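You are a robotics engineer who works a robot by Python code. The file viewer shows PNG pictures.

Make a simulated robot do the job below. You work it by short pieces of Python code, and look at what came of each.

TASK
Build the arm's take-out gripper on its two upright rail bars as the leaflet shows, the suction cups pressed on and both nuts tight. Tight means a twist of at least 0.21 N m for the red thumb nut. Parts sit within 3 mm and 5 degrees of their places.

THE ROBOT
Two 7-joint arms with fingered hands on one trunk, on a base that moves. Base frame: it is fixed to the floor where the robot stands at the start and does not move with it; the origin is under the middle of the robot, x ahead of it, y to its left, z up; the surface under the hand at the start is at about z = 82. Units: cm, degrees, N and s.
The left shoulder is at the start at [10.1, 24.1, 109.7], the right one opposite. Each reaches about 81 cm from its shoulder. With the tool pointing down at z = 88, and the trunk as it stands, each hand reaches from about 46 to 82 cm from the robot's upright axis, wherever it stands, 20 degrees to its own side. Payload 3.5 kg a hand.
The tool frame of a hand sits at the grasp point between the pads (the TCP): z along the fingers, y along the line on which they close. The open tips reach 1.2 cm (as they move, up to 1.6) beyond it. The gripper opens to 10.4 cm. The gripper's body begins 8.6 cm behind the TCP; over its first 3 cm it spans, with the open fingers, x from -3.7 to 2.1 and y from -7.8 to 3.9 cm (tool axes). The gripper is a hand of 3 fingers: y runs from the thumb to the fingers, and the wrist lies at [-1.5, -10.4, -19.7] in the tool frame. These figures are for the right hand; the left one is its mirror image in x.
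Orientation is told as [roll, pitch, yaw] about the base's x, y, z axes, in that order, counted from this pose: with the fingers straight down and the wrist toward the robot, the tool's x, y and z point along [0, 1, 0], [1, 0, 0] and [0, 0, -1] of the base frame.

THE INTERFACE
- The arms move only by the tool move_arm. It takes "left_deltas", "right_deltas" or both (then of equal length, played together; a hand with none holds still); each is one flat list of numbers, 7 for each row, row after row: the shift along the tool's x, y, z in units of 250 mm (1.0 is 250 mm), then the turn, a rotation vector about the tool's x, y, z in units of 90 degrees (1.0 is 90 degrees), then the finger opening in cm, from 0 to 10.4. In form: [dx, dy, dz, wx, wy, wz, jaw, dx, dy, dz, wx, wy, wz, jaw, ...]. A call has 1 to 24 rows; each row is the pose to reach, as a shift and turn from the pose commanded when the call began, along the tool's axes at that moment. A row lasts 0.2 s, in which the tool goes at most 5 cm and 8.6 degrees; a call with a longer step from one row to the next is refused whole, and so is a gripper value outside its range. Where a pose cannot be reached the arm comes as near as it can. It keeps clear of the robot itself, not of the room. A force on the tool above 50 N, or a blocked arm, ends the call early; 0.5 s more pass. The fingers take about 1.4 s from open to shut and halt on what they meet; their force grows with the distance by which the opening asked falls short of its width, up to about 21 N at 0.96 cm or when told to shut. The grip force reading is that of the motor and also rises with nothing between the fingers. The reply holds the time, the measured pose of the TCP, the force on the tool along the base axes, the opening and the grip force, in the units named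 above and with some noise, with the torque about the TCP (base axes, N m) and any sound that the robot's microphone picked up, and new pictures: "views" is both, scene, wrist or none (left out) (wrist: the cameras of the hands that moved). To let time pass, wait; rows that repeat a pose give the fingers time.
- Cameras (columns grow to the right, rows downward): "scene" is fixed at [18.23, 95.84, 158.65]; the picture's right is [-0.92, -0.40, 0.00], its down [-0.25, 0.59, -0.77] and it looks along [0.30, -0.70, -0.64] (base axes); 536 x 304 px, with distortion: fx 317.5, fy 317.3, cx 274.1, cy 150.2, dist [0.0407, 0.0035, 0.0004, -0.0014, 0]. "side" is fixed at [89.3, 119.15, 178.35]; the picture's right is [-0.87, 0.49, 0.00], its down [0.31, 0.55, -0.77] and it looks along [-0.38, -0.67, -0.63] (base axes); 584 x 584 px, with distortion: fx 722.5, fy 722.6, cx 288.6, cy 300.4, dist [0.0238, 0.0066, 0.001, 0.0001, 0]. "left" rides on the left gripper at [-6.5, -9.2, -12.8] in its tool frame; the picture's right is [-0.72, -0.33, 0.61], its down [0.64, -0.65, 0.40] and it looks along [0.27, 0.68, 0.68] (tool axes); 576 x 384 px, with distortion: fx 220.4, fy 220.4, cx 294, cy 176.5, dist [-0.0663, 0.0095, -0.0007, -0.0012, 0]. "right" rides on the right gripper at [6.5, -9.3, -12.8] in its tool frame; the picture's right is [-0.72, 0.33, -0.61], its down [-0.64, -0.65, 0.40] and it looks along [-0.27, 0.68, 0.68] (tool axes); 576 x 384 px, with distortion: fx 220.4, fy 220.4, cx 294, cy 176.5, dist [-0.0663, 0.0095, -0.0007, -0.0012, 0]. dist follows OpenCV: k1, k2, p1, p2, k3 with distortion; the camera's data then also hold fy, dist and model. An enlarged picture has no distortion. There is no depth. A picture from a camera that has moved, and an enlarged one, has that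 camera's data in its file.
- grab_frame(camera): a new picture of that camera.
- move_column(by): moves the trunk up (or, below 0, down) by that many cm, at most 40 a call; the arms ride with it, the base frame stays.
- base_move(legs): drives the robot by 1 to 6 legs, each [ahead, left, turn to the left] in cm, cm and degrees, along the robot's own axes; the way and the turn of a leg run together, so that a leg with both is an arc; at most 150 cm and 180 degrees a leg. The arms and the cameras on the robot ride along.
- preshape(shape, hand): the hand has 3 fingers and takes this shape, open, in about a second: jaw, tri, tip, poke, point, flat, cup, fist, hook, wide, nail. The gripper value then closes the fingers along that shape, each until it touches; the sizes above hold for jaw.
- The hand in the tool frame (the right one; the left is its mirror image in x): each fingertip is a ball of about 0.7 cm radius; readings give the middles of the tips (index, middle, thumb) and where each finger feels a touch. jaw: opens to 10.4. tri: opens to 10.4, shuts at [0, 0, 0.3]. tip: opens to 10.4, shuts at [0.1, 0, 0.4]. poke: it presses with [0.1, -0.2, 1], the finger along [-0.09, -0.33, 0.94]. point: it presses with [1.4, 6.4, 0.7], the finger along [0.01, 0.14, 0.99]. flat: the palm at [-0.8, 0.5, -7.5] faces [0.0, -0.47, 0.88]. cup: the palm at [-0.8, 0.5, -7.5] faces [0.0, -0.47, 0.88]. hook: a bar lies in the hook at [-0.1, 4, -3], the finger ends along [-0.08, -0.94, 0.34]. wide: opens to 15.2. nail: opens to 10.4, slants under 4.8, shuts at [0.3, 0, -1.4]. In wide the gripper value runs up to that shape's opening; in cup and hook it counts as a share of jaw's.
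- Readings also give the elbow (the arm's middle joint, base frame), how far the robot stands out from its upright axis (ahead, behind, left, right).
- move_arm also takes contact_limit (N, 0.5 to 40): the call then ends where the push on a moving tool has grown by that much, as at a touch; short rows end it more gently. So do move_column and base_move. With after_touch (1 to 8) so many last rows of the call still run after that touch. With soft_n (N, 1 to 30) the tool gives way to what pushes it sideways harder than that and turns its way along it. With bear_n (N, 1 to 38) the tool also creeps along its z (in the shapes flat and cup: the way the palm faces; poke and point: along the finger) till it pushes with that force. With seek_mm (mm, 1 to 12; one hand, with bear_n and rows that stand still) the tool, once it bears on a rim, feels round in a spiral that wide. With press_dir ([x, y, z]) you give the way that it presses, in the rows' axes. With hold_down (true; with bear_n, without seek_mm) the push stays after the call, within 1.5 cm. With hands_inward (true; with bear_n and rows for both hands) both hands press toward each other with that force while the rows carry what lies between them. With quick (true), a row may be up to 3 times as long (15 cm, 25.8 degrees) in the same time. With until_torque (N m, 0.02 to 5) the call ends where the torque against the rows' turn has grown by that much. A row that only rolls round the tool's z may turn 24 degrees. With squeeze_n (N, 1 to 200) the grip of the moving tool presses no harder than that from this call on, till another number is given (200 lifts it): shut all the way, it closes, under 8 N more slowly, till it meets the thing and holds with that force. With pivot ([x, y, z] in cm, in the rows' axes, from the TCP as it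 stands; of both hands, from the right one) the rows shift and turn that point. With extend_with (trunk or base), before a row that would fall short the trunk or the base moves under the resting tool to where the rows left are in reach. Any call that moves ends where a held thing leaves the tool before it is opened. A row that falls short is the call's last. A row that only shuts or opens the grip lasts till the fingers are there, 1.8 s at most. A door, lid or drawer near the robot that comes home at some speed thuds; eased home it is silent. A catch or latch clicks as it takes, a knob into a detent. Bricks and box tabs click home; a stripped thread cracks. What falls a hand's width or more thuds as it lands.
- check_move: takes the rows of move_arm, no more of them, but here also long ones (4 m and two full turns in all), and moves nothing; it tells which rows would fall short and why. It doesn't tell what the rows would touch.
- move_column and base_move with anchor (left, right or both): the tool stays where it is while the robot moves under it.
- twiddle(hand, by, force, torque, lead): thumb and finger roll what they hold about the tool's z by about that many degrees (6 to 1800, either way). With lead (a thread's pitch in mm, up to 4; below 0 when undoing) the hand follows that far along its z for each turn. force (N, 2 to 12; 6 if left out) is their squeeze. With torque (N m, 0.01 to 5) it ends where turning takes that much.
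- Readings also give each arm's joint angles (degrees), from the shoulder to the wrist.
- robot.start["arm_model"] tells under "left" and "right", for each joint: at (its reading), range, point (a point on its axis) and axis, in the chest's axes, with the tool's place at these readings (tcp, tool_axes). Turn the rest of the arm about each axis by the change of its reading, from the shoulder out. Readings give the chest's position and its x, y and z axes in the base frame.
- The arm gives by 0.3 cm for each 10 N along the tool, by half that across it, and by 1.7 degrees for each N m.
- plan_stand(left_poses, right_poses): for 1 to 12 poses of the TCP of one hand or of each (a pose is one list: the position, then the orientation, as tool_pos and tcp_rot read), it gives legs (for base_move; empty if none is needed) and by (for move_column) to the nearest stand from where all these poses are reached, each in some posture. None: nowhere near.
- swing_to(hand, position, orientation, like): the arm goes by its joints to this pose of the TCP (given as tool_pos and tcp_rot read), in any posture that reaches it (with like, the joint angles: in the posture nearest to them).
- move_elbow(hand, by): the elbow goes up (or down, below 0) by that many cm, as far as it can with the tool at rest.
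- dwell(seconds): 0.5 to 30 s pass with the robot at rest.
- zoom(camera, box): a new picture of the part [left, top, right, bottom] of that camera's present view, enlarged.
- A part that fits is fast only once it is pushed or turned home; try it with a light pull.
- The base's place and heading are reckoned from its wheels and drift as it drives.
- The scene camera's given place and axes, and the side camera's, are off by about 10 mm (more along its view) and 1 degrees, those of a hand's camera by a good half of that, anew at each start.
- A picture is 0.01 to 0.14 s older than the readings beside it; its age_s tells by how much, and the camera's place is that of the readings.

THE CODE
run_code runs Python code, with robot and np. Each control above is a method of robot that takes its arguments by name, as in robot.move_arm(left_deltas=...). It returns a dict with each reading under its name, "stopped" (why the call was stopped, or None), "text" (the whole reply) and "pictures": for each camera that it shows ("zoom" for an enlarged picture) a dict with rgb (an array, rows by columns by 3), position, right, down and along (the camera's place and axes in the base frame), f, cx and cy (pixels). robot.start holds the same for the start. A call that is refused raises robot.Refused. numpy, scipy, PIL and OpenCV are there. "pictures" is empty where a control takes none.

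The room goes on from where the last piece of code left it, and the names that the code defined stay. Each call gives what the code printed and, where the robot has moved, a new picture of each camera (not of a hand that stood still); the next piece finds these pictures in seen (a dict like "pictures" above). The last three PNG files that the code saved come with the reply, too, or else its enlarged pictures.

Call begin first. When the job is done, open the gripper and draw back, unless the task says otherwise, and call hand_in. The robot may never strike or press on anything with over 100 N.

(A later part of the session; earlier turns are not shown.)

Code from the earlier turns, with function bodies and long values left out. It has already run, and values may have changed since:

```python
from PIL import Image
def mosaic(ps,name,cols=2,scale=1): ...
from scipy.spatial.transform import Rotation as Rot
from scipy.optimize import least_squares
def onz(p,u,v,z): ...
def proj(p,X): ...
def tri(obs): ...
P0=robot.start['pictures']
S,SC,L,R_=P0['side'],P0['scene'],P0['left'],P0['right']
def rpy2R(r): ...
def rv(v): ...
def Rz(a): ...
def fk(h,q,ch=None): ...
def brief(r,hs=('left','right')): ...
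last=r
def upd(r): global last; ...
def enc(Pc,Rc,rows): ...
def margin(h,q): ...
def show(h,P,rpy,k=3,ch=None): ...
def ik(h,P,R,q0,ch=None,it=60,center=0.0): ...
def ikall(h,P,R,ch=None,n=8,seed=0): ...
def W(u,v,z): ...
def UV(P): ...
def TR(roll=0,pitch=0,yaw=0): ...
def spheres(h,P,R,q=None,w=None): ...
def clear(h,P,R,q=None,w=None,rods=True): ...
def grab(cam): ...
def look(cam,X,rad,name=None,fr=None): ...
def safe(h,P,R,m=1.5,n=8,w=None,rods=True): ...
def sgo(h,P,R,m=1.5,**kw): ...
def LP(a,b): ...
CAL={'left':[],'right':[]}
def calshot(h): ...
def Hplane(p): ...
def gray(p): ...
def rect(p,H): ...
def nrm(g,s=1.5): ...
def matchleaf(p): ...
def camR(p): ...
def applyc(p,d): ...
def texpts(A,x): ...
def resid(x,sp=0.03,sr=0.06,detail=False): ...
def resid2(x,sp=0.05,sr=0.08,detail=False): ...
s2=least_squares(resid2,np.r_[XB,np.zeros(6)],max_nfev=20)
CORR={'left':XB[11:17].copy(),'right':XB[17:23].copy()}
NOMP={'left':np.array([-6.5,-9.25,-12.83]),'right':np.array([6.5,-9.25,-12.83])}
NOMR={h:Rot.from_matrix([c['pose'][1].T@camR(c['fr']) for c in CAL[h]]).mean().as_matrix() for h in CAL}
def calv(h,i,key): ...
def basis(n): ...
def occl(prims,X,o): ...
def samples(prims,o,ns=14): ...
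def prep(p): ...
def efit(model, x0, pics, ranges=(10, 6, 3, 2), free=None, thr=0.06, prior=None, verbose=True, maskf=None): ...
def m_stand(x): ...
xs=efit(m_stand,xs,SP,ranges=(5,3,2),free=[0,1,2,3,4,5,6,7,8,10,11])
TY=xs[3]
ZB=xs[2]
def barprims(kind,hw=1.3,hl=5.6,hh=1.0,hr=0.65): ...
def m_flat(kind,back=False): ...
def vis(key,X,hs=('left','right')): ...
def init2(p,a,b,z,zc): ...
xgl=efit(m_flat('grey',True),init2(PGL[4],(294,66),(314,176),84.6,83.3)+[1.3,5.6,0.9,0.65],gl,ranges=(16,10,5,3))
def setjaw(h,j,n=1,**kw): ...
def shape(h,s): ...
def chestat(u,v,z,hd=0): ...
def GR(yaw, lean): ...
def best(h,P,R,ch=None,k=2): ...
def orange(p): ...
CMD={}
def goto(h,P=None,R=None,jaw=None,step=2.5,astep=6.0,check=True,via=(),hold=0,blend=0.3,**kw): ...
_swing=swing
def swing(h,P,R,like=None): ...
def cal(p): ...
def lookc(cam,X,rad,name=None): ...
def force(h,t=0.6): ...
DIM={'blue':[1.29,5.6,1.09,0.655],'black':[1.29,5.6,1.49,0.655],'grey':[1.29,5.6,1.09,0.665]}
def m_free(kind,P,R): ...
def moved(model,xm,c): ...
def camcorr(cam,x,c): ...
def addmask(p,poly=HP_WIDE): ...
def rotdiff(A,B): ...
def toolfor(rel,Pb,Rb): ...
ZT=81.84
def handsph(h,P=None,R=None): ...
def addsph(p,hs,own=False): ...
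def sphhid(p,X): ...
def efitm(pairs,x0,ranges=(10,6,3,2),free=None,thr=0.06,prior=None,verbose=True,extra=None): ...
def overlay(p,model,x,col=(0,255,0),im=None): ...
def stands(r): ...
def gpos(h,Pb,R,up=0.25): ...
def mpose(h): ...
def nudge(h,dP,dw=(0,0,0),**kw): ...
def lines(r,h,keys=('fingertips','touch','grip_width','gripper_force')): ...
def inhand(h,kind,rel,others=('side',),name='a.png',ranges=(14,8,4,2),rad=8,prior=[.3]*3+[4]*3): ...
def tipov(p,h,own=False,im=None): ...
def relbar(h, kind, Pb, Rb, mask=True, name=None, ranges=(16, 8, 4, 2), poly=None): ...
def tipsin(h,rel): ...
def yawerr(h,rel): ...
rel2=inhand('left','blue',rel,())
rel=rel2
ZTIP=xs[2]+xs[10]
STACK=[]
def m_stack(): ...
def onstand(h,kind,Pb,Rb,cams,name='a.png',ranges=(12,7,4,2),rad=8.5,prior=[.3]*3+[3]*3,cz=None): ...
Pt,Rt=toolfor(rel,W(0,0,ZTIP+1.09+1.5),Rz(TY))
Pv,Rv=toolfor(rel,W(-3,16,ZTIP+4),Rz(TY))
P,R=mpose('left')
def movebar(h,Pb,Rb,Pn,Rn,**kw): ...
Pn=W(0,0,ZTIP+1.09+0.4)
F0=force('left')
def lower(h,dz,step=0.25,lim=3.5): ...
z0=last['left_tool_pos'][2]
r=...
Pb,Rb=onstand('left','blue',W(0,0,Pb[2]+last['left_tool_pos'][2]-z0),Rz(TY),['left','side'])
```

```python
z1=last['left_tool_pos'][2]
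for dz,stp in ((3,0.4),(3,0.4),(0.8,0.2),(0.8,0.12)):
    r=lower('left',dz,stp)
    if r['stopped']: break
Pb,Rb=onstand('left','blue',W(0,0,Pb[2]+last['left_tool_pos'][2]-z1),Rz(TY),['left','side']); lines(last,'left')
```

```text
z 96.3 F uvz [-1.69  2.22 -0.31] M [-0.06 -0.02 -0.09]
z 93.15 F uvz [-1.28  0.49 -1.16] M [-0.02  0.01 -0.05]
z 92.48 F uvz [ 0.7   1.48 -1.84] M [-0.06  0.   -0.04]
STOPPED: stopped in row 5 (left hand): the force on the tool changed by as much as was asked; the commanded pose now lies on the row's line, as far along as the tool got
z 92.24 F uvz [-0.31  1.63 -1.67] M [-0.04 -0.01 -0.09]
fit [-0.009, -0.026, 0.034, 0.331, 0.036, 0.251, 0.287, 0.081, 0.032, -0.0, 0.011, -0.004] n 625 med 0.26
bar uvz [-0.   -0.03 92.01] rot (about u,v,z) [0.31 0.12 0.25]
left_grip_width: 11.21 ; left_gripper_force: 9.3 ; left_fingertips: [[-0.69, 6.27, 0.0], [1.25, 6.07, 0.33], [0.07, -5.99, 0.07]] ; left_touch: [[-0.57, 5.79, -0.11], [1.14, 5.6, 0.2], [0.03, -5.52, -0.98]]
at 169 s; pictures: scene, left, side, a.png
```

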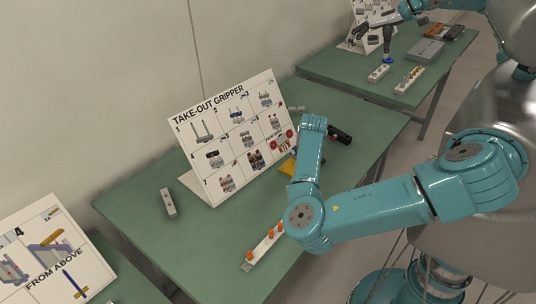

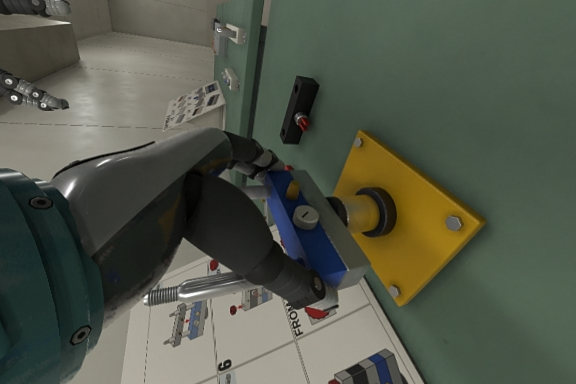

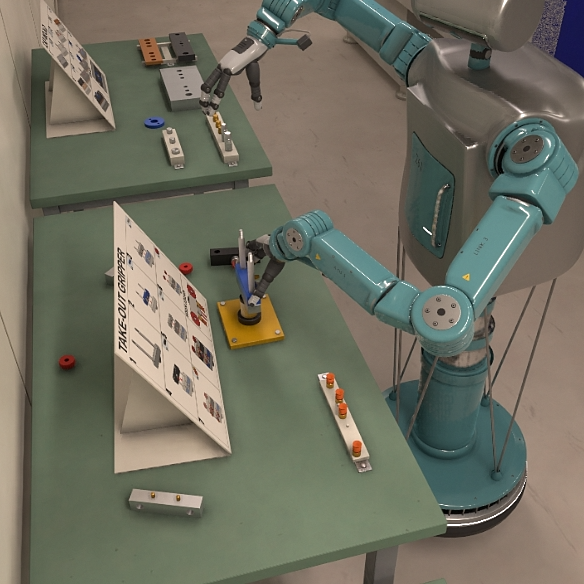

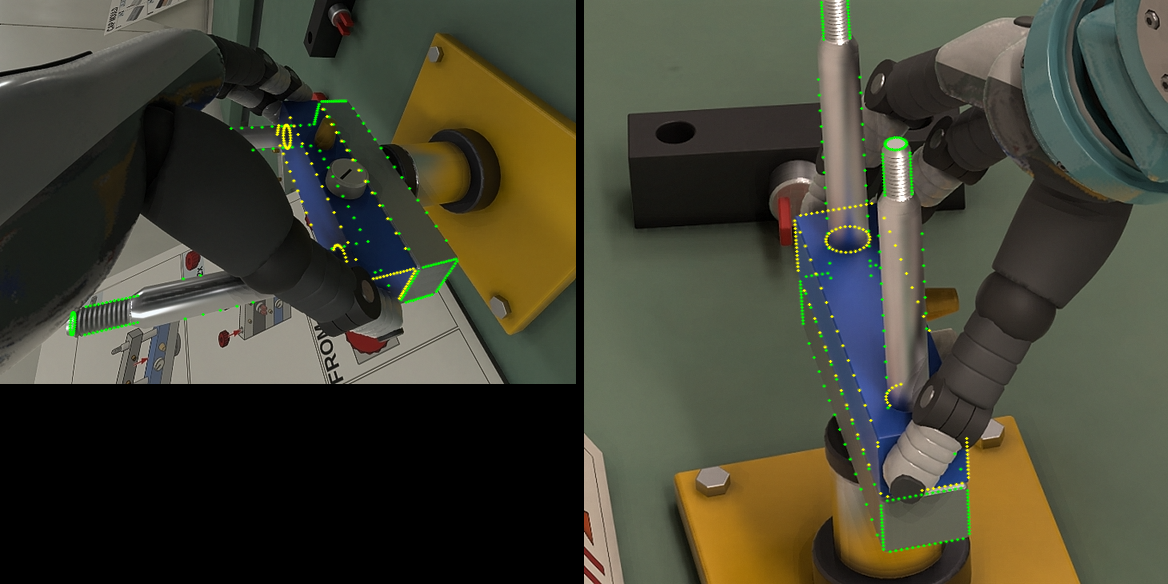

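```python
r=setjaw('left',13.5,n=2)
r=nudge('left',Rz(TY)@[-5,0,3],step=1.0,contact_limit=6)
r=nudge('left',Rz(TY)@[-3,6,10],step=2.5)
STACK.append(('blue',ZB+1.09))
Pb,Rb=onstand('left','blue',W(0,0,ZB+1.09),Rz(TY),['left','side'])
Rg=GR(-23,45); Pg=np.array(xgl[:3])
print('now',best('left',Pg,Rg))
for u,v,z in [(-52,-4,110),(-44,10,112),(-42,10,121),(-42,16,115),(-42,16,105)]:
    ch=chestat(u,v,z); print(u,v,z,'pick',best('left',Pg,Rg,ch,3)); print('    place',best('left',W(0,0,104),GR(-90,-45),ch,2),'||',best('left',W(0,0,94),GR(-90,-45),ch,1))
print(clear('left',Pg,Rg,w=13.2))
```

```text
fit [-0.001, -0.013, 0.024, -0.304, -0.222, 0.379, 0.25, -0.052, 0.003, -0.037, -0.073, 0.012] n 1052 med 0.28
bar uvz [ 0.   -0.01 91.91] rot (about u,v,z) [-0.24 -0.29  0.38]
now 
-52 -4 110 pick 
    place m18 [78, 24, -40, 126, -124, 89, 152] ez100 | m18 [91, 34, -56, 126, 62, -75, -19] ez106 || m15 [55, 21, -37, 129, -139, 85, 140] ez90
-44 10 112 pick 
    place m21 [103, 9, -75, 123, 48, -79, 8] ez113 | m10 [74, -5, -53, 123, -149, 102, 162] ez99 || m19 [63, 4, -65, 125, 20, -88, -17] ez93
-42 10 121 pick 
    place m20 [77, 10, -78, 124, 30, -79, 1] ez111 | m19 [113, 9, -106, 124, -145, 58, -145] ez128 || m25 [57, 12, -79, 119, 13, -71, -9] ez102
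-42 16 115 pick m23 [72, 27, -49, 25, -67, 70, 148] ez103 | m23 [72, 27, -44, 25, 108, -71, -32] ez103 | m23 [70, 24, -28, 25, 93, -75, -31] ez102
    place m21 [99, -2, -80, 115, 41, -79, 11] ez114 | m16 [82, -7, -69, 115, 31, -91, -4] ez106 || m22 [75, -1, -83, 114, 20, -79, 2] ez102
-42 16 105 pick m42 [70, 41, -36, 63, 102, -73, -4] ez92 | m0 [83, -7, 65, 63, -4, -115, -39] ez94
    place m20 [124, -3, -73, 112, 60, -80, 15] ez115 | m13 [108, -10, -62, 112, 49, -95, 4] ez107 || m19 [105, -4, -80, 119, 40, -85, 16] ez104
{'leaf': (4.1, 'tip'), 'wall': (12.3, 'fing'), 'rods': (40.5, 'th'), 'table': (4.4, 'body')}
at 174 s; pictures: scene, left, side, a.png
```

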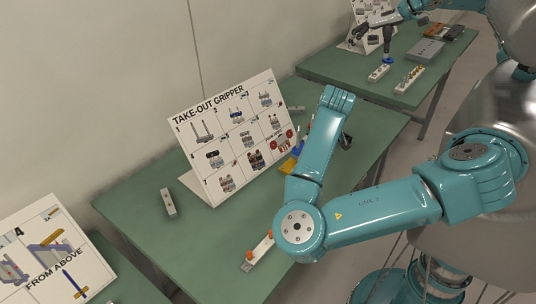

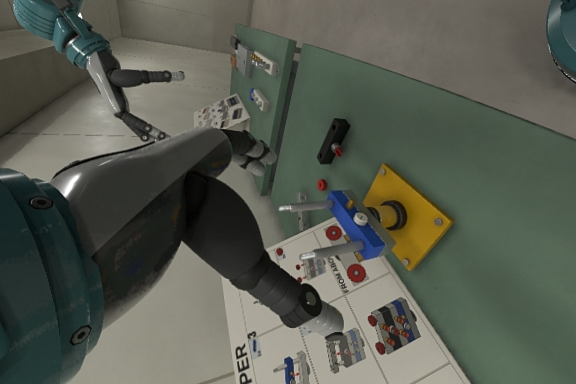

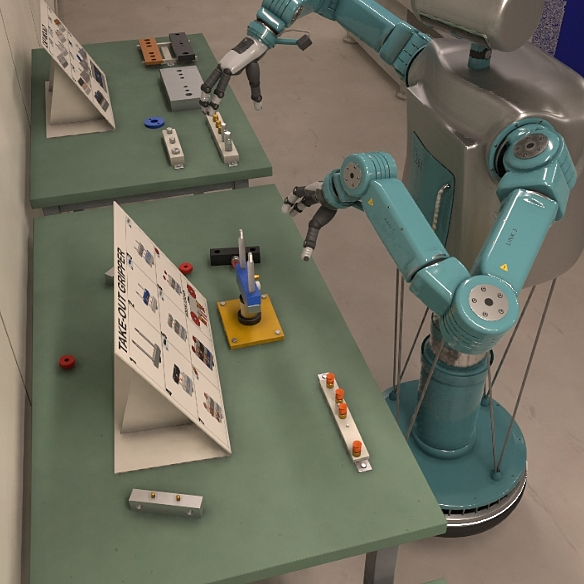

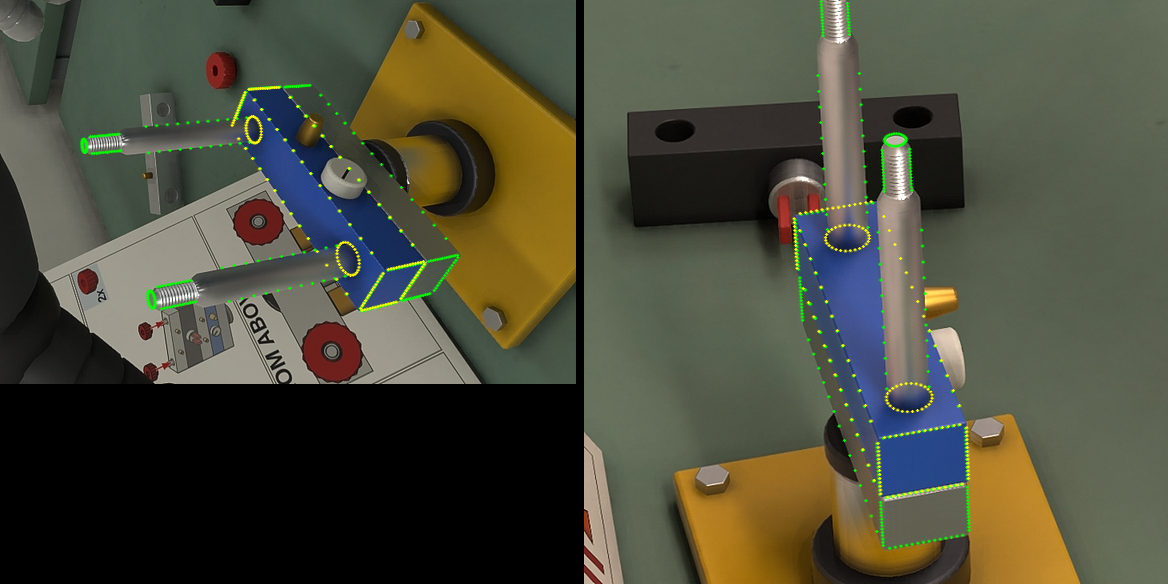

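```python
DR=[np.eye(3),np.zeros(3)]   # true = DR[0]@reported + DR[1]
def pose(h,r=None):
    r=r or last
    return DR[0]@np.array(r[h+'_tool_pos'],float)+DR[1],DR[0]@rpy2R(r[h+'_tcp_rot'])
def chest(r): return DR[0]@np.array(r['chest position'])+DR[1],DR[0]@np.array(r['chest axes']).T
def drift(p):
    q=dict(p); q['position']=DR[0]@np.array(p['position'])+DR[1]
    for k in('right','down','along'): q[k]=DR[0]@np.array(p[k])
    return q
def cal(p):
    c=p['cam']
    if c in NOMR: p=drift(p)
    q=applyc(p,CORR[c])
    if c in NOMR: Rt=camR(p)@NOMR[c].T; q['tool']=(np.array(p['position'])-Rt@NOMP[c],Rt)
    return q
def grabc(cam):
    f=grab(cam); f['cam']=cam; return cal(f)
def lookc(cam,X,rad,name=None): return cal(look(cam,X,rad,name,fr=grabc(cam)))
def mpose(h):
    P,R=pose(h); Pt,Rt=grabc(h)['tool']
    return (P+Pt)/2,Rot.from_matrix([R,Rt]).mean().as_matrix()
def swing(h,P,R,like=None):
    r=_swing(h,DR[0].T@(np.array(P)-DR[1]),DR[0].T@R,like); CMD[h]=pose(h); return r
def leafloc(h,c=(24,12),rad=13):
    p=lookc(h,LP(*c),rad); m=matchleaf(p)
    if m is None: print('no match'); return None
    X=texpts(m[0],s2.x); c0=p['position']
    def f(x): return np.r_[(proj(p,(X-c0-x[:3])@rv(x[3:6])+c0)-m[1]).ravel()/0.3,x[3:5]/0.1]
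    s=least_squares(f,np.zeros(6)); print(h,'n',len(X),'rms',np.sqrt((s.fun**2).mean()).round(2)*0.3,'true-reported',s.x)
    return s.x,c0
def applydrift(x,c0):
    Q=Rz(x[5]); t=c0+np.r_[x[:2],0]-Q@c0
    DR[1]=Q@DR[1]+t; DR[0]=Q@DR[0]
    for h in CMD: CMD[h]=(Q@CMD[h][0]+t,Q@CMD[h][1])
def basepos():
    b=last['robot x, y, heading']; return DR[0]@np.array([b[0],b[1],0])+DR[1], b[2]+np.degrees(np.arctan2(DR[0][1,0],DR[0][0,0]))
def drive(*targets,**kw):
    P,hd=basepos(); legs=[]
    for u,v in targets:
        d=Rz(hd).T@(W(u,v,0)-P); legs.append([float(d[0]),float(d[1]),0.0]); P=W(u,v,0)
    r=upd(robot.base_move(legs=legs,**kw))
    for h in('left','right'): CMD[h]=pose(h)
    print('base',UV(basepos()[0]),basepos()[1]-TY,r['stopped']); return r
def column(by):
    r=upd(robot.move_column(by=by))
    for h in('left','right'): CMD[h]=pose(h)
    print('chest',UV(chest(r)[0]),r['stopped']); return r
leafloc('left'); leafloc('right')
print(UV(onz(applyc(S,CORR['side']),382,553,78)))
r=sgo('right',W(-10,-36,124),TR(0,-10,20),step=4)
r=sgo('left',W(-6,22,118),GR(-40,0),step=4,astep=8)
r=drive((-42,22)); r=column(-9)
leafloc('left'); leafloc('right'); brief(last)
```

```text
left n 142 rms 0.072 true-reported [-0.19 -0.05 -0.03  0.05 -0.02 -0.02]
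right n 171 rms 0.141 true-reported [-0.03 -0.14 -0.13  0.04 -0.09 -0.05]
[-8.42 54.23 78.  ]
base [-41.93  21.43   0.  ] -0.2644469125109197 None
chest [-34.58  21.34 112.33] None
left n 227 rms 0.048 true-reported [ 0.37  0.26 -0.01 -0.    0.09 -0.11]
right n 173 rms 0.138 true-reported [-0.    0.21 -0.08  0.08 -0.09 -0.09]
left pos [56.38, 61.26, 109.1] rot [0.2, 0.3, -54.8] F [-0.3, 0.1, 0.0] M [0.04, -0.01, 0.05] w 13.47 gf 0.0 q [82.1, 57.2, -26.8, 117.5, 91.6, -100.7, 14.2]
right pos [37.76, 6.54, 115.14] rot [0.3, -10.1, 5.1] F [-0.5, 0.0, 0.0] M [-0.02, -0.02, 0.02] w 10.38 gf 0.1 q [98.7, 81.5, -37.3, 124.7, -81.1, 87.9, -153.5]
at 182 s; pictures: scene, right, left, side, 566_zoom.png, 574_zoom.png, 576_zoom.png
```

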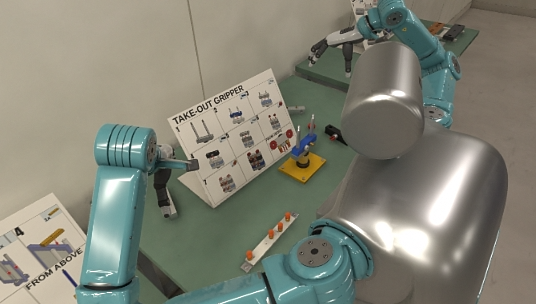

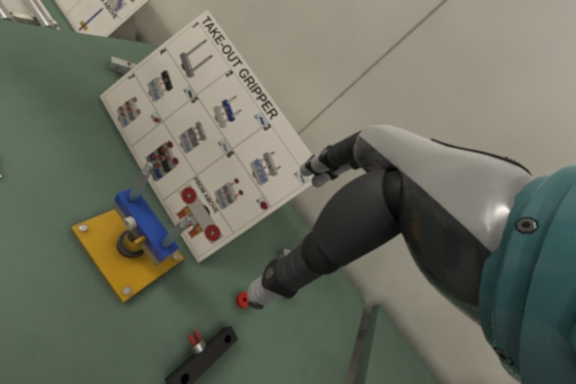

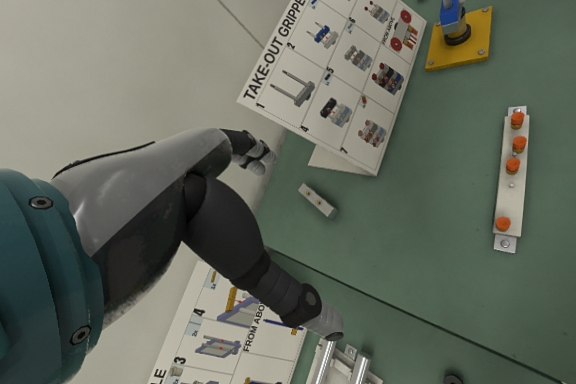

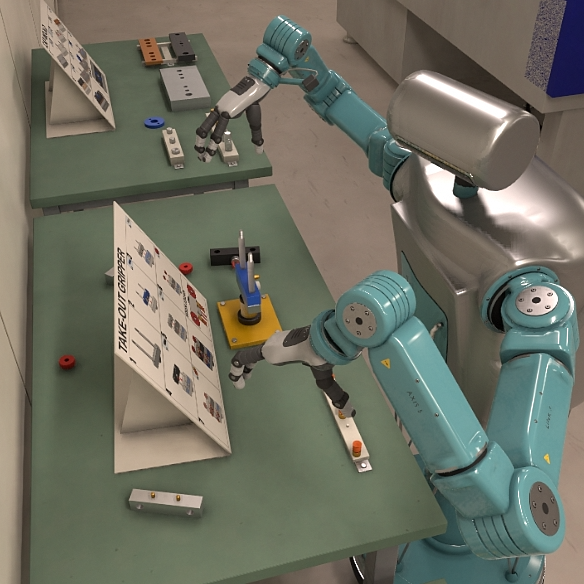

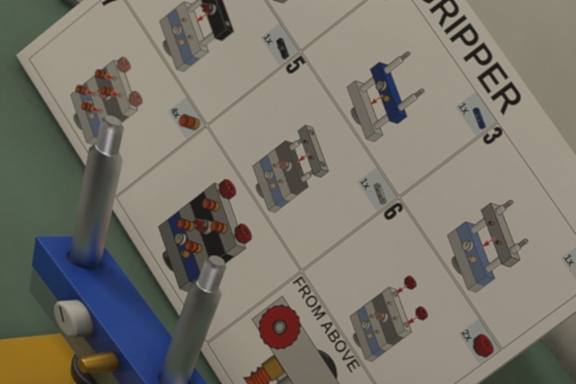

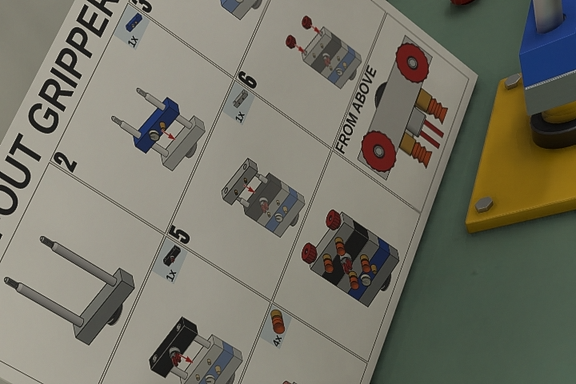

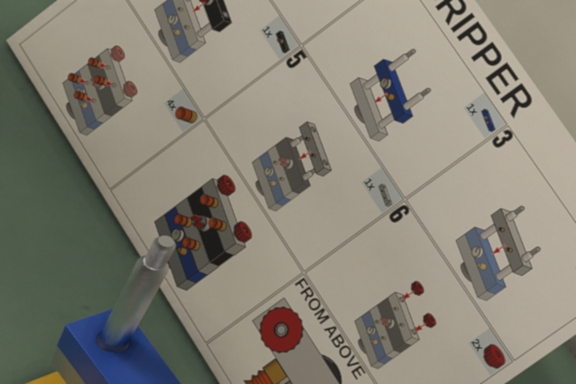

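```python
x,c0=leafloc('left'); applydrift(x*[0.6,1,1,1,1,1],c0)
SCc=applyc(SC,CORR['scene'])
print('neighbour leaflet',UV(onz(SCc,118,277,82)),'table edge',UV(onz(SCc,95,229,82)),UV(onz(SCc,90,204,82)))
# bar frame for the lying grey bar: front (-x) up, top (+z) toward the side the hand leans to
def lying(c,ydir):
    y=np.array([np.cos(np.radians(ydir)),np.sin(np.radians(ydir)),0]); x=np.array([0,0,-1.]); return np.array(c,float),np.stack([x,y,np.cross(x,y)],1)
PbL,RbL=lying([xgl[0],xgl[1],ZT+1.29],xgl[3]+90)
Rg=GR(xgl[3]-90-TY,45)
print(RbL[:,2],Rg[:,2],RbL.T@Rg); print((Rz(TY).T@GR(-90,-45)))
Pg=gpos('left',PbL,Rg,0.2)
setjaw('left',13.0)
assert safe('left',Pg+[0,0,8],Rg,n=10)
r=goto('left',Pg+[0,0,8],Rg,step=3); brief(r,['left']); print(UV(last['left_elbow']))
rel,Pb,Rb=relbar('left','grey',PbL,RbL,name='a.png'); print(Pb-PbL,rotdiff(Rb,RbL))
```

```text
left n 227 rms 0.048 true-reported [ 0.37  0.26 -0.01 -0.    0.09 -0.11]
neighbour leaflet [13.69 62.39 82.  ] table edge [31.95 58.37 82.  ] [41.89 54.49 82.  ]
[0.62 0.79 0.  ] [-0.44 -0.56 -0.71] [[ 0.71  0.    0.71]
 [-0.   -1.    0.  ]
 [ 0.71 -0.   -0.71]]
[[ 0.71  0.    0.71]
 [ 0.   -1.    0.  ]
 [ 0.71  0.   -0.71]]
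left pos [72.8, 49.23, 91.48] rot [-45.2, 0.1, -38.0] F [-0.5, -0.9, 0.1] M [-0.02, -0.03, 0.0] w 12.96 gf 0.2 q [68.3, 29.9, -29.8, 59.3, 89.9, -74.9, -0.1]
[-8.5  58.95 99.26]
fit [-0.129, -0.003, 0.328, 4.003, 0.147, -0.061] n 92 med 0.06
[-0.13 -0.    0.33] [ 4.    0.15 -0.06]
at 186 s; pictures: scene, left, side, a.png
```

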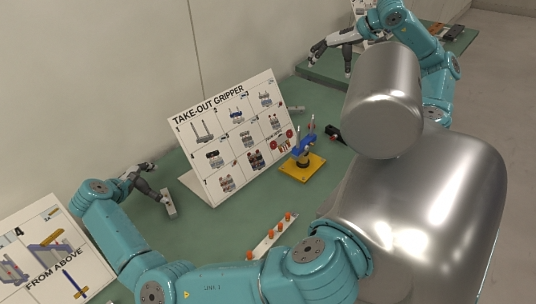

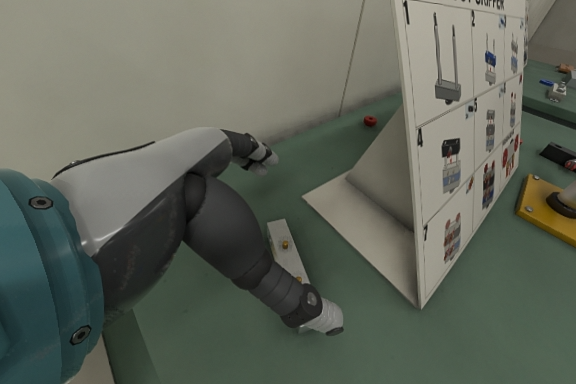

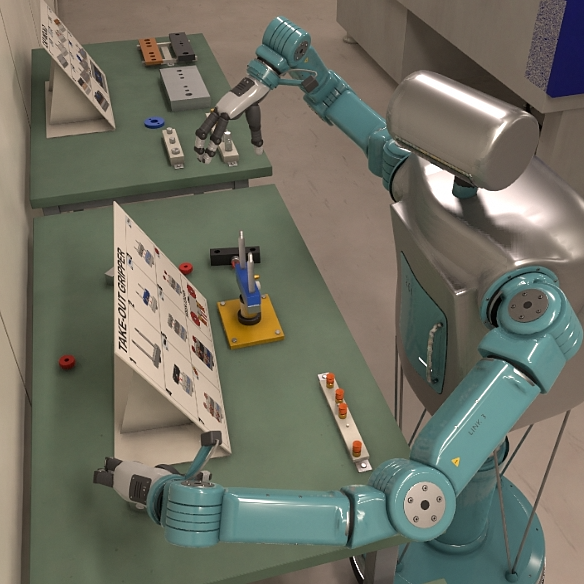

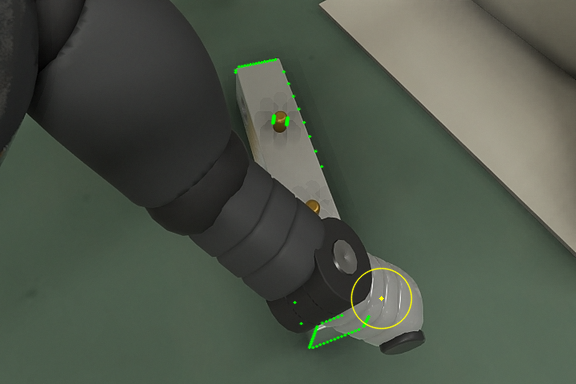

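```python
print('top right',UV(onz(SCc,52,194,108.4)),'bottom right',UV(onz(SCc,118,277,82.3)))
pts=fk('left',last['left_joint angles'],chest(last))[2]; print(UV(pts))
ps=[lookc('scene',W(20,58,100),18),lookc('side',W(20,56,100),14)]
mosaic(ps,'a.png')
mosaic([CAL['left'][4]['fr'],CAL['right'][1]['fr'],CAL['right'][6]['fr'],P0['scene']],'b.png')
```

```text
top right [ 21.76  63.25 108.4 ] bottom right [13.47 62.42 82.3 ]
[[-32.21  39.08 111.76]
 [-32.17  45.78 111.76]
 [-25.6   50.25 107.43]
 [ -8.3   59.43  99.04]
 [  1.02  60.2   99.33]
 [ 19.14  57.9  104.28]
 [ 20.96  53.74 101.17]]
at 186 s; pictures: a.png, b.png
```

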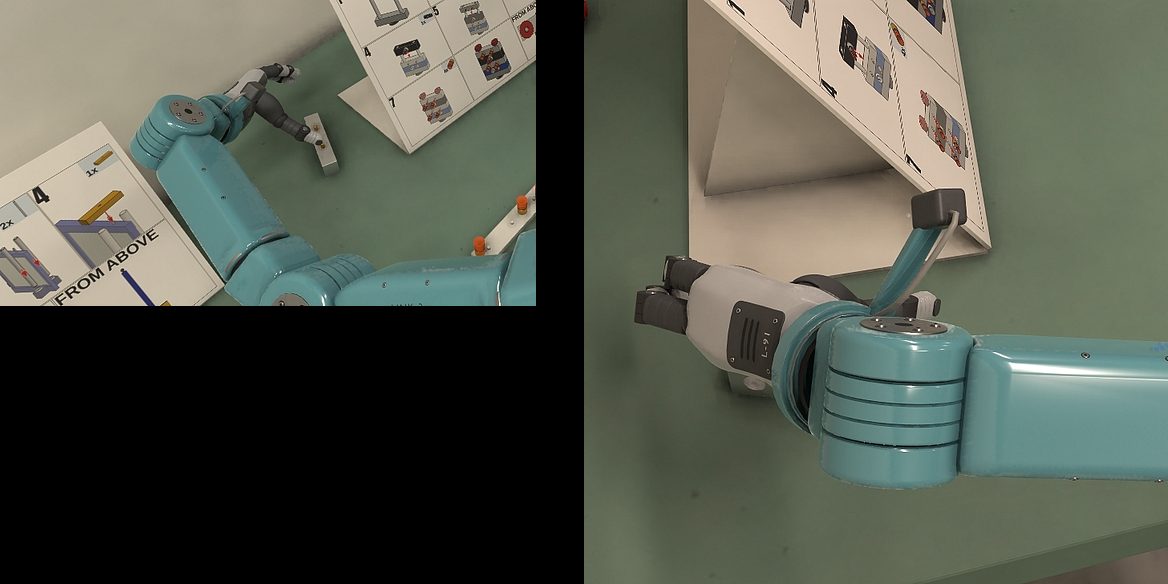

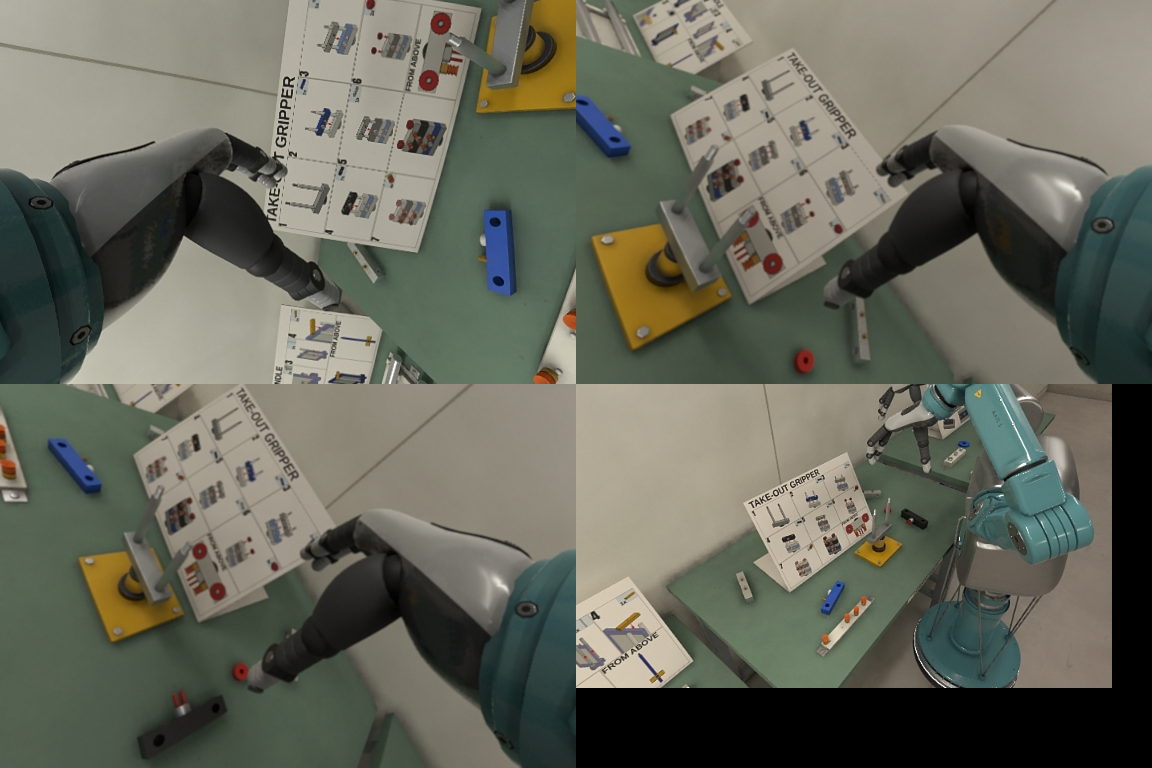

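```python
L4=applyc(CAL['left'][4]['fr'],CORR['left']); R1=applyc(CAL['right'][1]['fr'],CORR['right'])
for n,ob in [('top',[(SCc,52,194),(L4,281,305),(R1,176,42)]),('top',[(SCc,52,194),(L4,281,305)]),('bottom',[(SCc,118,277),(L4,382,330)])]:
    X,e=tri(ob); print(n,UV(X),e)
```

```text
top [37.64 61.45 96.06] [0.21 0.32 0.13]
top [37.54 61.43 96.2 ] [0.25 0.25]
bottom [19.82 61.54 73.95] [0.23 0.23]
at 186 s; pictures: none, as the robot has not moved
```

```python
def relbar(h,kind,Pb,Rb,name=None,ranges=(16,8,4,2),poly=True):
    p=lookc(h,Pb,8); Pt,Rt=p['tool']
    if poly: addmask(p)
    else: p['sph']=handsph(h,Pt,Rt)
    m=m_free(kind,Pb,Rb); x=efitm([(m,p)],np.zeros(6),ranges=ranges,prior=[.5]*3+[1,1,3],free=[0,1,2,5]); _,P,R=m(x)
    if name: Image.fromarray(tipov(p,h,True,overlay(p,m,x))).save(name)
    return (Rt.T@(P-Pt),Rt.T@R),P,R
r=goto('left',Pg+[0,0,0.6],Rg,step=1.2,contact_limit=5); brief(r,['left']); print(UV(last['left_elbow']))
rel,Pb,Rb=relbar('left','grey',PbL,RbL,name='a.png'); print(Pb-PbL,rotdiff(Rb,RbL)); print(tipsin('left',rel))
P,R=mpose('left')
mosaic([tipov(lookc('scene',P,9),'left'),tipov(lookc('side',P,8),'left')],'b.png')
```

```text
left pos [72.61, 49.26, 84.18] rot [-45.2, 0.1, -38.0] F [0.0, -1.0, -1.0] M [-0.01, 0.01, -0.02] w 12.96 gf 0.1 q [63.3, 26.9, -29.1, 52.3, 89.8, -70.9, -9.9]
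[-9.34 57.75 96.9 ]
fit [-0.189, -0.126, 0.195, 0.0, 0.0, -0.084] n 130 med 0.17
[-0.19 -0.13  0.19] [ 0.    0.   -0.08]
[[-1.76 -7.6  -0.03]
 [-0.45 -7.68  1.18]
 [-1.4   6.92  0.52]]
at 189 s; pictures: scene, left, side, a.png, b.png
```

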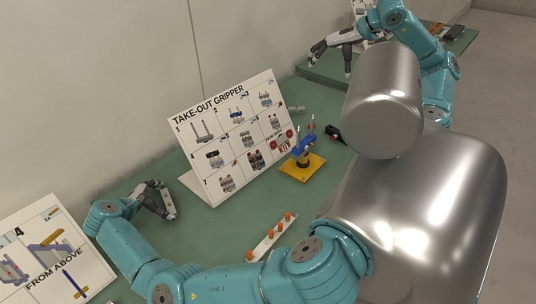

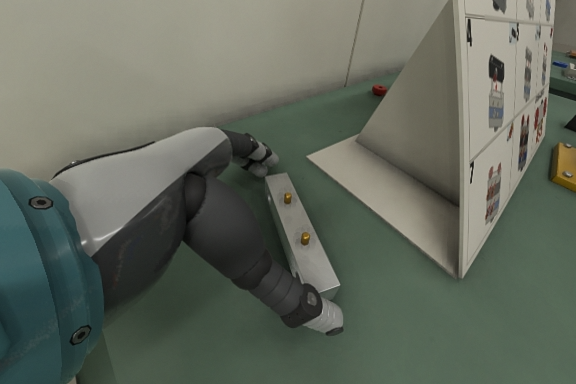

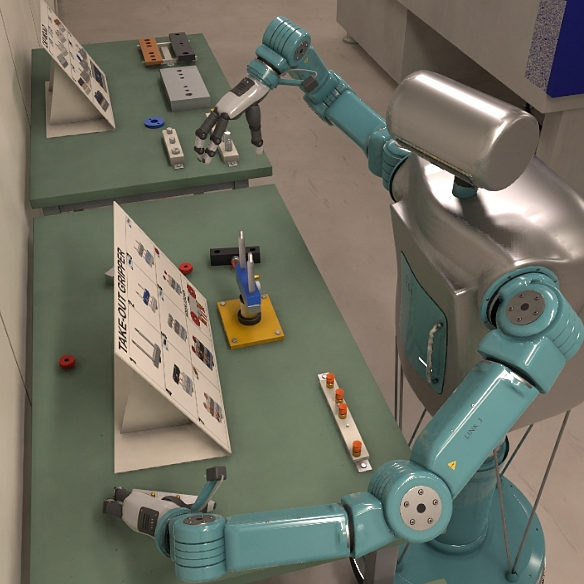

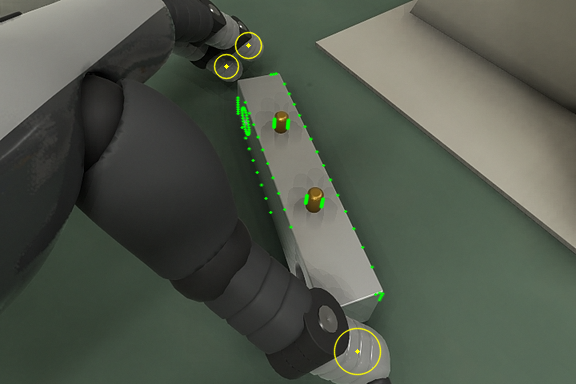

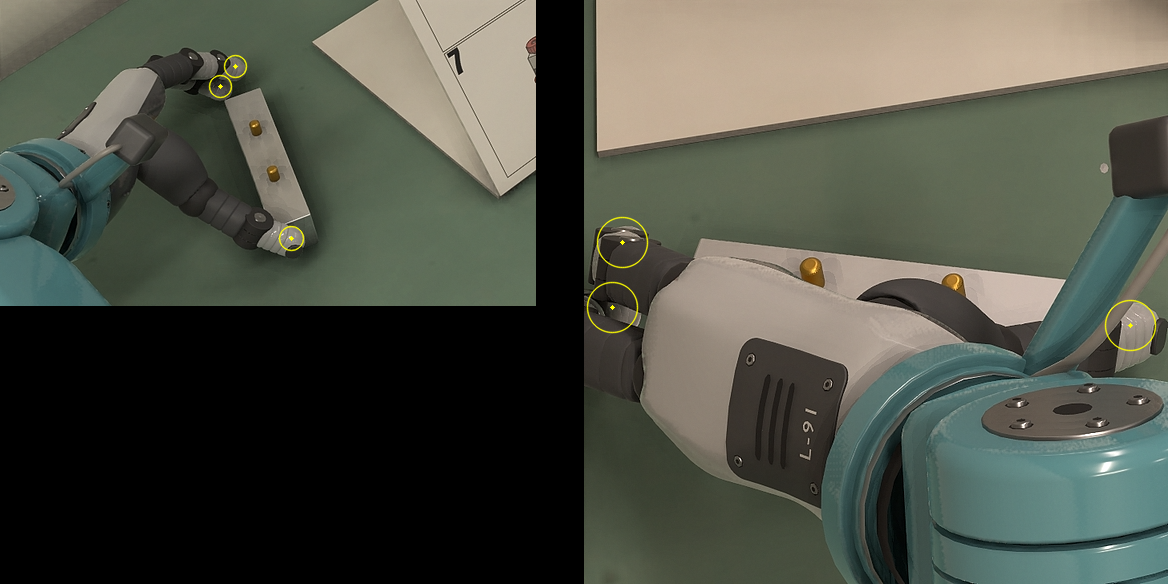

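```python
_hs=handsph
def handsph(h,P=None,R=None,k=0.88): return [(c,r*k) for c,r in _hs(h,P,R)]
def yawerr2(h,rel,Rb):
    R=Rb@rel[1].T; y=R[:,1]; b=Rb[:,1]*np.sign(Rb[:,1]@y)
    return np.degrees(np.arctan2(y[0]*b[1]-y[1]*b[0],y[0]*b[0]+y[1]*b[1]))
def align(h,kind,Pb,Rb,tgt,n=2,tol=0.12):
    for i in range(n+1):
        rel,Pb,Rb=relbar(h,kind,Pb,Rb,poly=False,name='a.png'); t=tipsin(h,rel); ye=yawerr2(h,rel,Rb)
        f=(t[0]+t[1])/2; d=np.array([tgt[0]-f[0],tgt[1]*np.sign(t[2,1])-(f[1]+t[2,1])/2,tgt[2]-f[2]]); print(t.round(2).tolist(),'yaw',round(ye,1),'d',d)
        if i==n or (np.linalg.norm(d)<tol and abs(ye)<1): break
        P=CMD[h][0]; fw=Pb+Rb@f; dd=Rb@d-(Rz(ye)@(fw-P)-(fw-P))
        r=nudge(h,dd,[0,0,ye],step=0.2,contact_limit=4)
    return rel,Pb,Rb
rel,Pb,Rb=align('left','grey',PbL,RbL,[-0.65,-0.1,0.2],1)
setjaw('left',11.9)
rel,Pb,Rb=align('left','grey',Pb,Rb,[-0.25,-0.1,-0.05],2)
P,R=mpose('left')
mosaic([tipov(lookc('scene',P,9),'left')],'b.png',1)
```

```text
fit [-0.191, -0.118, 0.204, 0.0, 0.0, -0.118] n 173 med 0.13
[[-1.75, -7.6, -0.03], [-0.44, -7.68, 1.18], [-1.39, 6.92, 0.51]] yaw 0.1 d [ 0.44  0.26 -0.37]
fit [-0.044, 0.251, -0.114, 0.0, 0.0, 0.022] n 182 med 0.15
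[[-1.31, -7.33, -0.28], [-0.0, -7.4, 0.93], [-0.98, 7.19, 0.27]] yaw 0.1 d [ 0.   -0.01 -0.12]
fit [0.008, -0.002, 0.008, 0.0, 0.0, 0.07] n 162 med 0.12
[[-1.1, -6.71, -0.43], [0.15, -6.85, 0.66], [-0.74, 6.58, -0.02]] yaw 0.2 d [ 0.23  0.   -0.16]
fit [-0.037, -0.175, 0.084, 0.0, 0.0, 0.022] n 158 med 0.05
[[-0.9, -6.74, -0.59], [0.36, -6.87, 0.5], [-0.47, 6.58, -0.26]] yaw -0.3 d [ 0.02  0.01 -0.01]
at 193 s; pictures: scene, left, side, a.png, b.png
```

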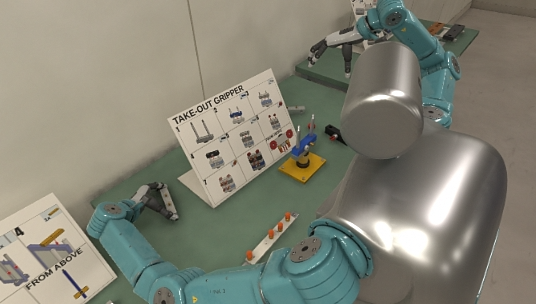

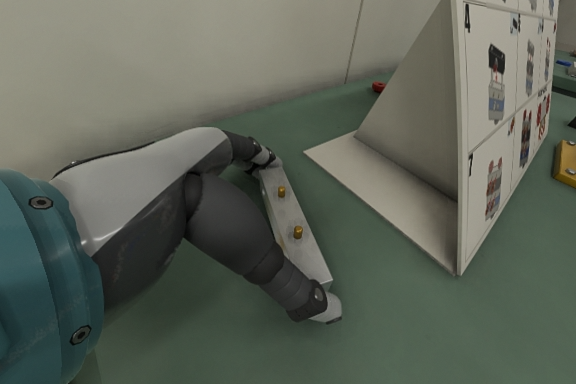

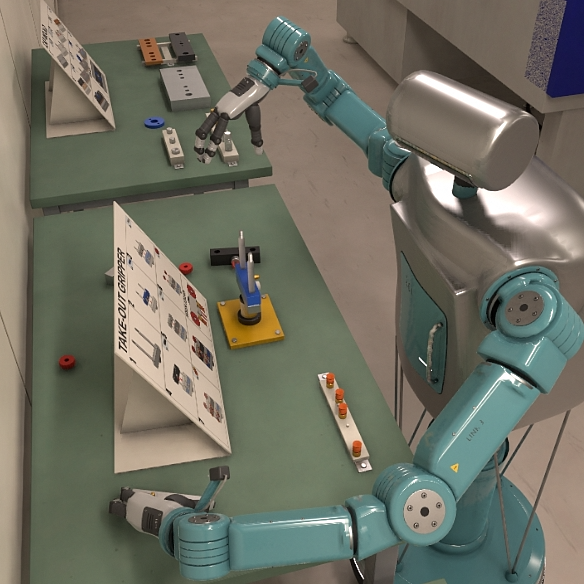

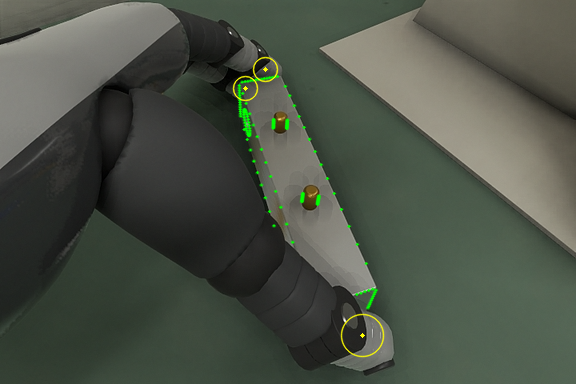

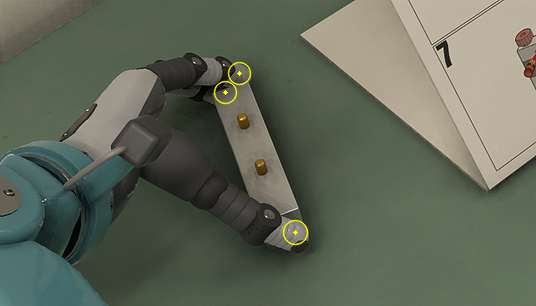

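```python
def inhand(h,kind,rel,others=(),name='a.png',ranges=(14,8,4,2),rad=8,prior=[.3]*3+[4]*3):
    P,R=pose(h); c=P+R@rel[0]; p=lookc(h,c,rad); Pt,Rt=p['tool']; p['sph']=handsph(h,Pt,Rt)
    m=m_free(kind,Pt+Rt@rel[0],Rt@rel[1]); ps=[p]+[addsph(lookc(o,c,rad),[h]) for o in others]
    x=efitm([(m,q) for q in ps],np.zeros(6),ranges=ranges,prior=prior)
    _,Pb,Rb=m(x)
    if name: mosaic([overlay(q,m,x) for q in ps],name,2 if len(ps)>1 else 1)
    return (Rt.T@(Pb-Pt),Rt.T@Rb)
rel1=rel
r=setjaw('left',9.5,n=3,squeeze_n=5); lines(r,'left')
rel=inhand('left','grey',rel1); print(rel[0],rotdiff(rel[1],rel1[1]),tipsin('left',rel).round(2).tolist())
t=tipsin('left',rel)
if np.abs(t[:2,2]).max()<1.05 and np.abs(t[:2,0]).max()<1.25:
    r=setjaw('left',9.5,n=2,squeeze_n=9)
    r=nudge('left',[0,0,2],step=0.5); print(force('left',1.5)); lines(last,'left')
    rel=inhand('left','grey',rel); print(rel[0],rotdiff(rel[1],rel1[1]),tipsin('left',rel).round(2).tolist())
P,R=mpose('left')
mosaic([tipov(lookc('scene',P,9),'left')],'b.png',1)
```

```text
left_grip_width: 11.45 ; left_gripper_force: 4.7 ; left_fingertips: [[-0.7, 6.35, -0.16], [1.02, 6.45, 0.13], [0.01, -6.16, -0.01]] ; left_touch: [[-0.61, 5.77, -0.67], [1.16, 5.98, 0.3], [-0.08, -5.46, -1.06]]
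fit [0.141, -0.123, -0.018, -0.426, -0.673, -0.373] n 154 med 0.15
[0.51 0.03 0.  ] [-0.3   0.07  0.82] [[-0.87, -6.34, -0.66], [0.56, -6.4, 0.34], [-0.47, 6.18, -0.42]]
[-0.22 -0.09 -1.56]
left_grip_width: 11.32 ; left_gripper_force: 8.8 ; left_fingertips: [[-0.57, 6.34, 0.01], [1.1, 6.28, 0.11], [-0.07, -6.16, 0.03]] ; left_touch: [[-0.52, 5.68, -0.59], [1.13, 5.76, 0.16], [0.0, -5.46, -1.17]]
fit [0.03, 0.008, -0.04, -0.668, -2.217, 0.361] n 153 med 0.2
[0.56 0.05 0.01] [-2.07  0.91  2.1 ] [[-0.47, -6.33, -0.75], [0.79, -6.19, 0.34], [-0.78, 6.18, -0.48]]
at 197 s; pictures: scene, left, side, a.png, b.png
```

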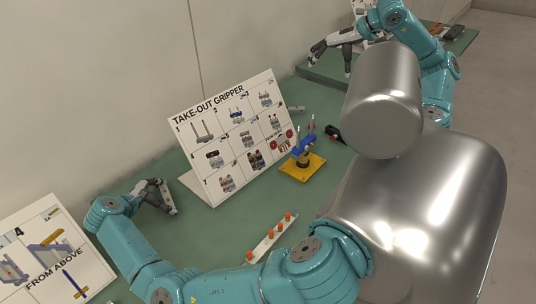

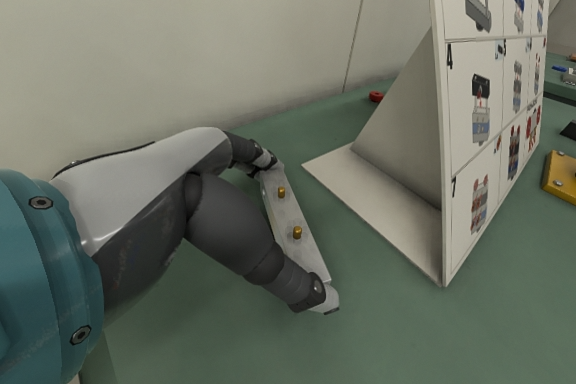

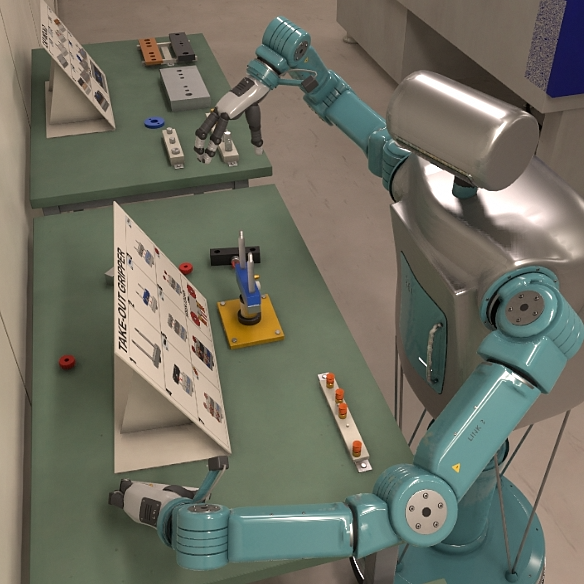

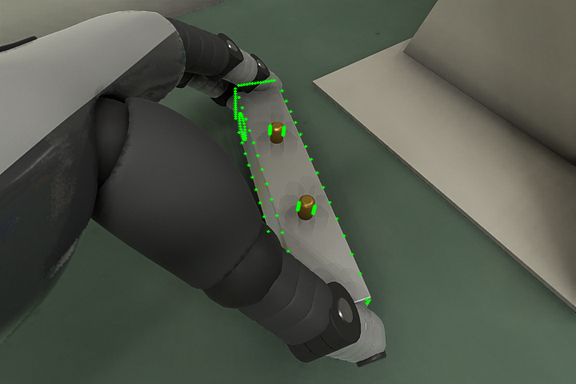

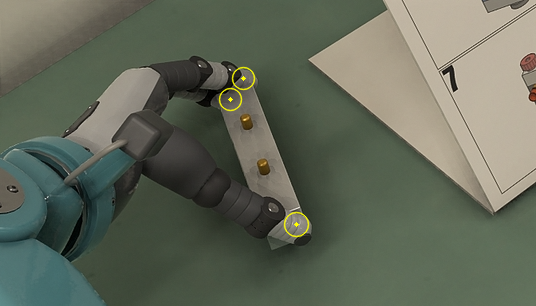

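```python
Pc,Rc=CMD['left']
r=goto('left',W(12,46,93),Rc,via=[(Pc+Rz(TY)@[0,1,4],Rc)],step=1.5)
r=column(5); r=drive((-52,22))
Pn,Rn=toolfor(rel,W(0,44,94),Rz(TY))
print(best('left',Pn,Rn)); assert safe('left',Pn,Rn,n=12)
r=goto('left',Pn,Rn,step=1.5,astep=5); brief(r,['left']); lines(r,'left'); print(UV(r['left_elbow']))
rel2=inhand('left','grey',rel); print(rel2[0],rotdiff(rel2[1],rel[1]),tipsin('left',rel2).round(2).tolist()); rel=rel2
```

```text
chest [-36.06  21.74 117.44] None
base [-51.69  22.11   0.  ] -0.5732813940866102 None
m20 [36, 62, -32, 124, -114, 47, 124] ez104 | m20 [31, 58, -25, 124, 66, -51, -58] ez102
left pos [51.45, 59.18, 93.47] rot [43.8, -0.2, -102.1] F [-0.4, -0.1, -1.4] M [0.01, 0.0, -0.03] w 11.24 gf 8.9 q [28.3, 54.4, -20.5, 123.7, 65.5, -55.0, -61.2]
left_grip_width: 11.24 ; left_gripper_force: 8.9 ; left_fingertips: [[-0.52, 6.31, 0.04], [1.12, 6.28, 0.24], [-0.11, -6.12, 0.03]] ; left_touch: [[-0.63, 5.67, -0.6], [1.09, 5.69, 0.12], [0.04, -5.5, -1.19]]
[-35.48  69.27 100.63]
fit [0.005, 0.013, -0.125, 0.687, 1.486, 0.272] n 150 med 0.35
[0.47 0.04 0.1 ] [ 0.45 -1.6   0.05] [[-0.43, -6.31, -0.59], [0.86, -6.2, 0.44], [-0.77, 6.12, -0.43]]
at 208 s; pictures: scene, right, left, side, a.png
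```

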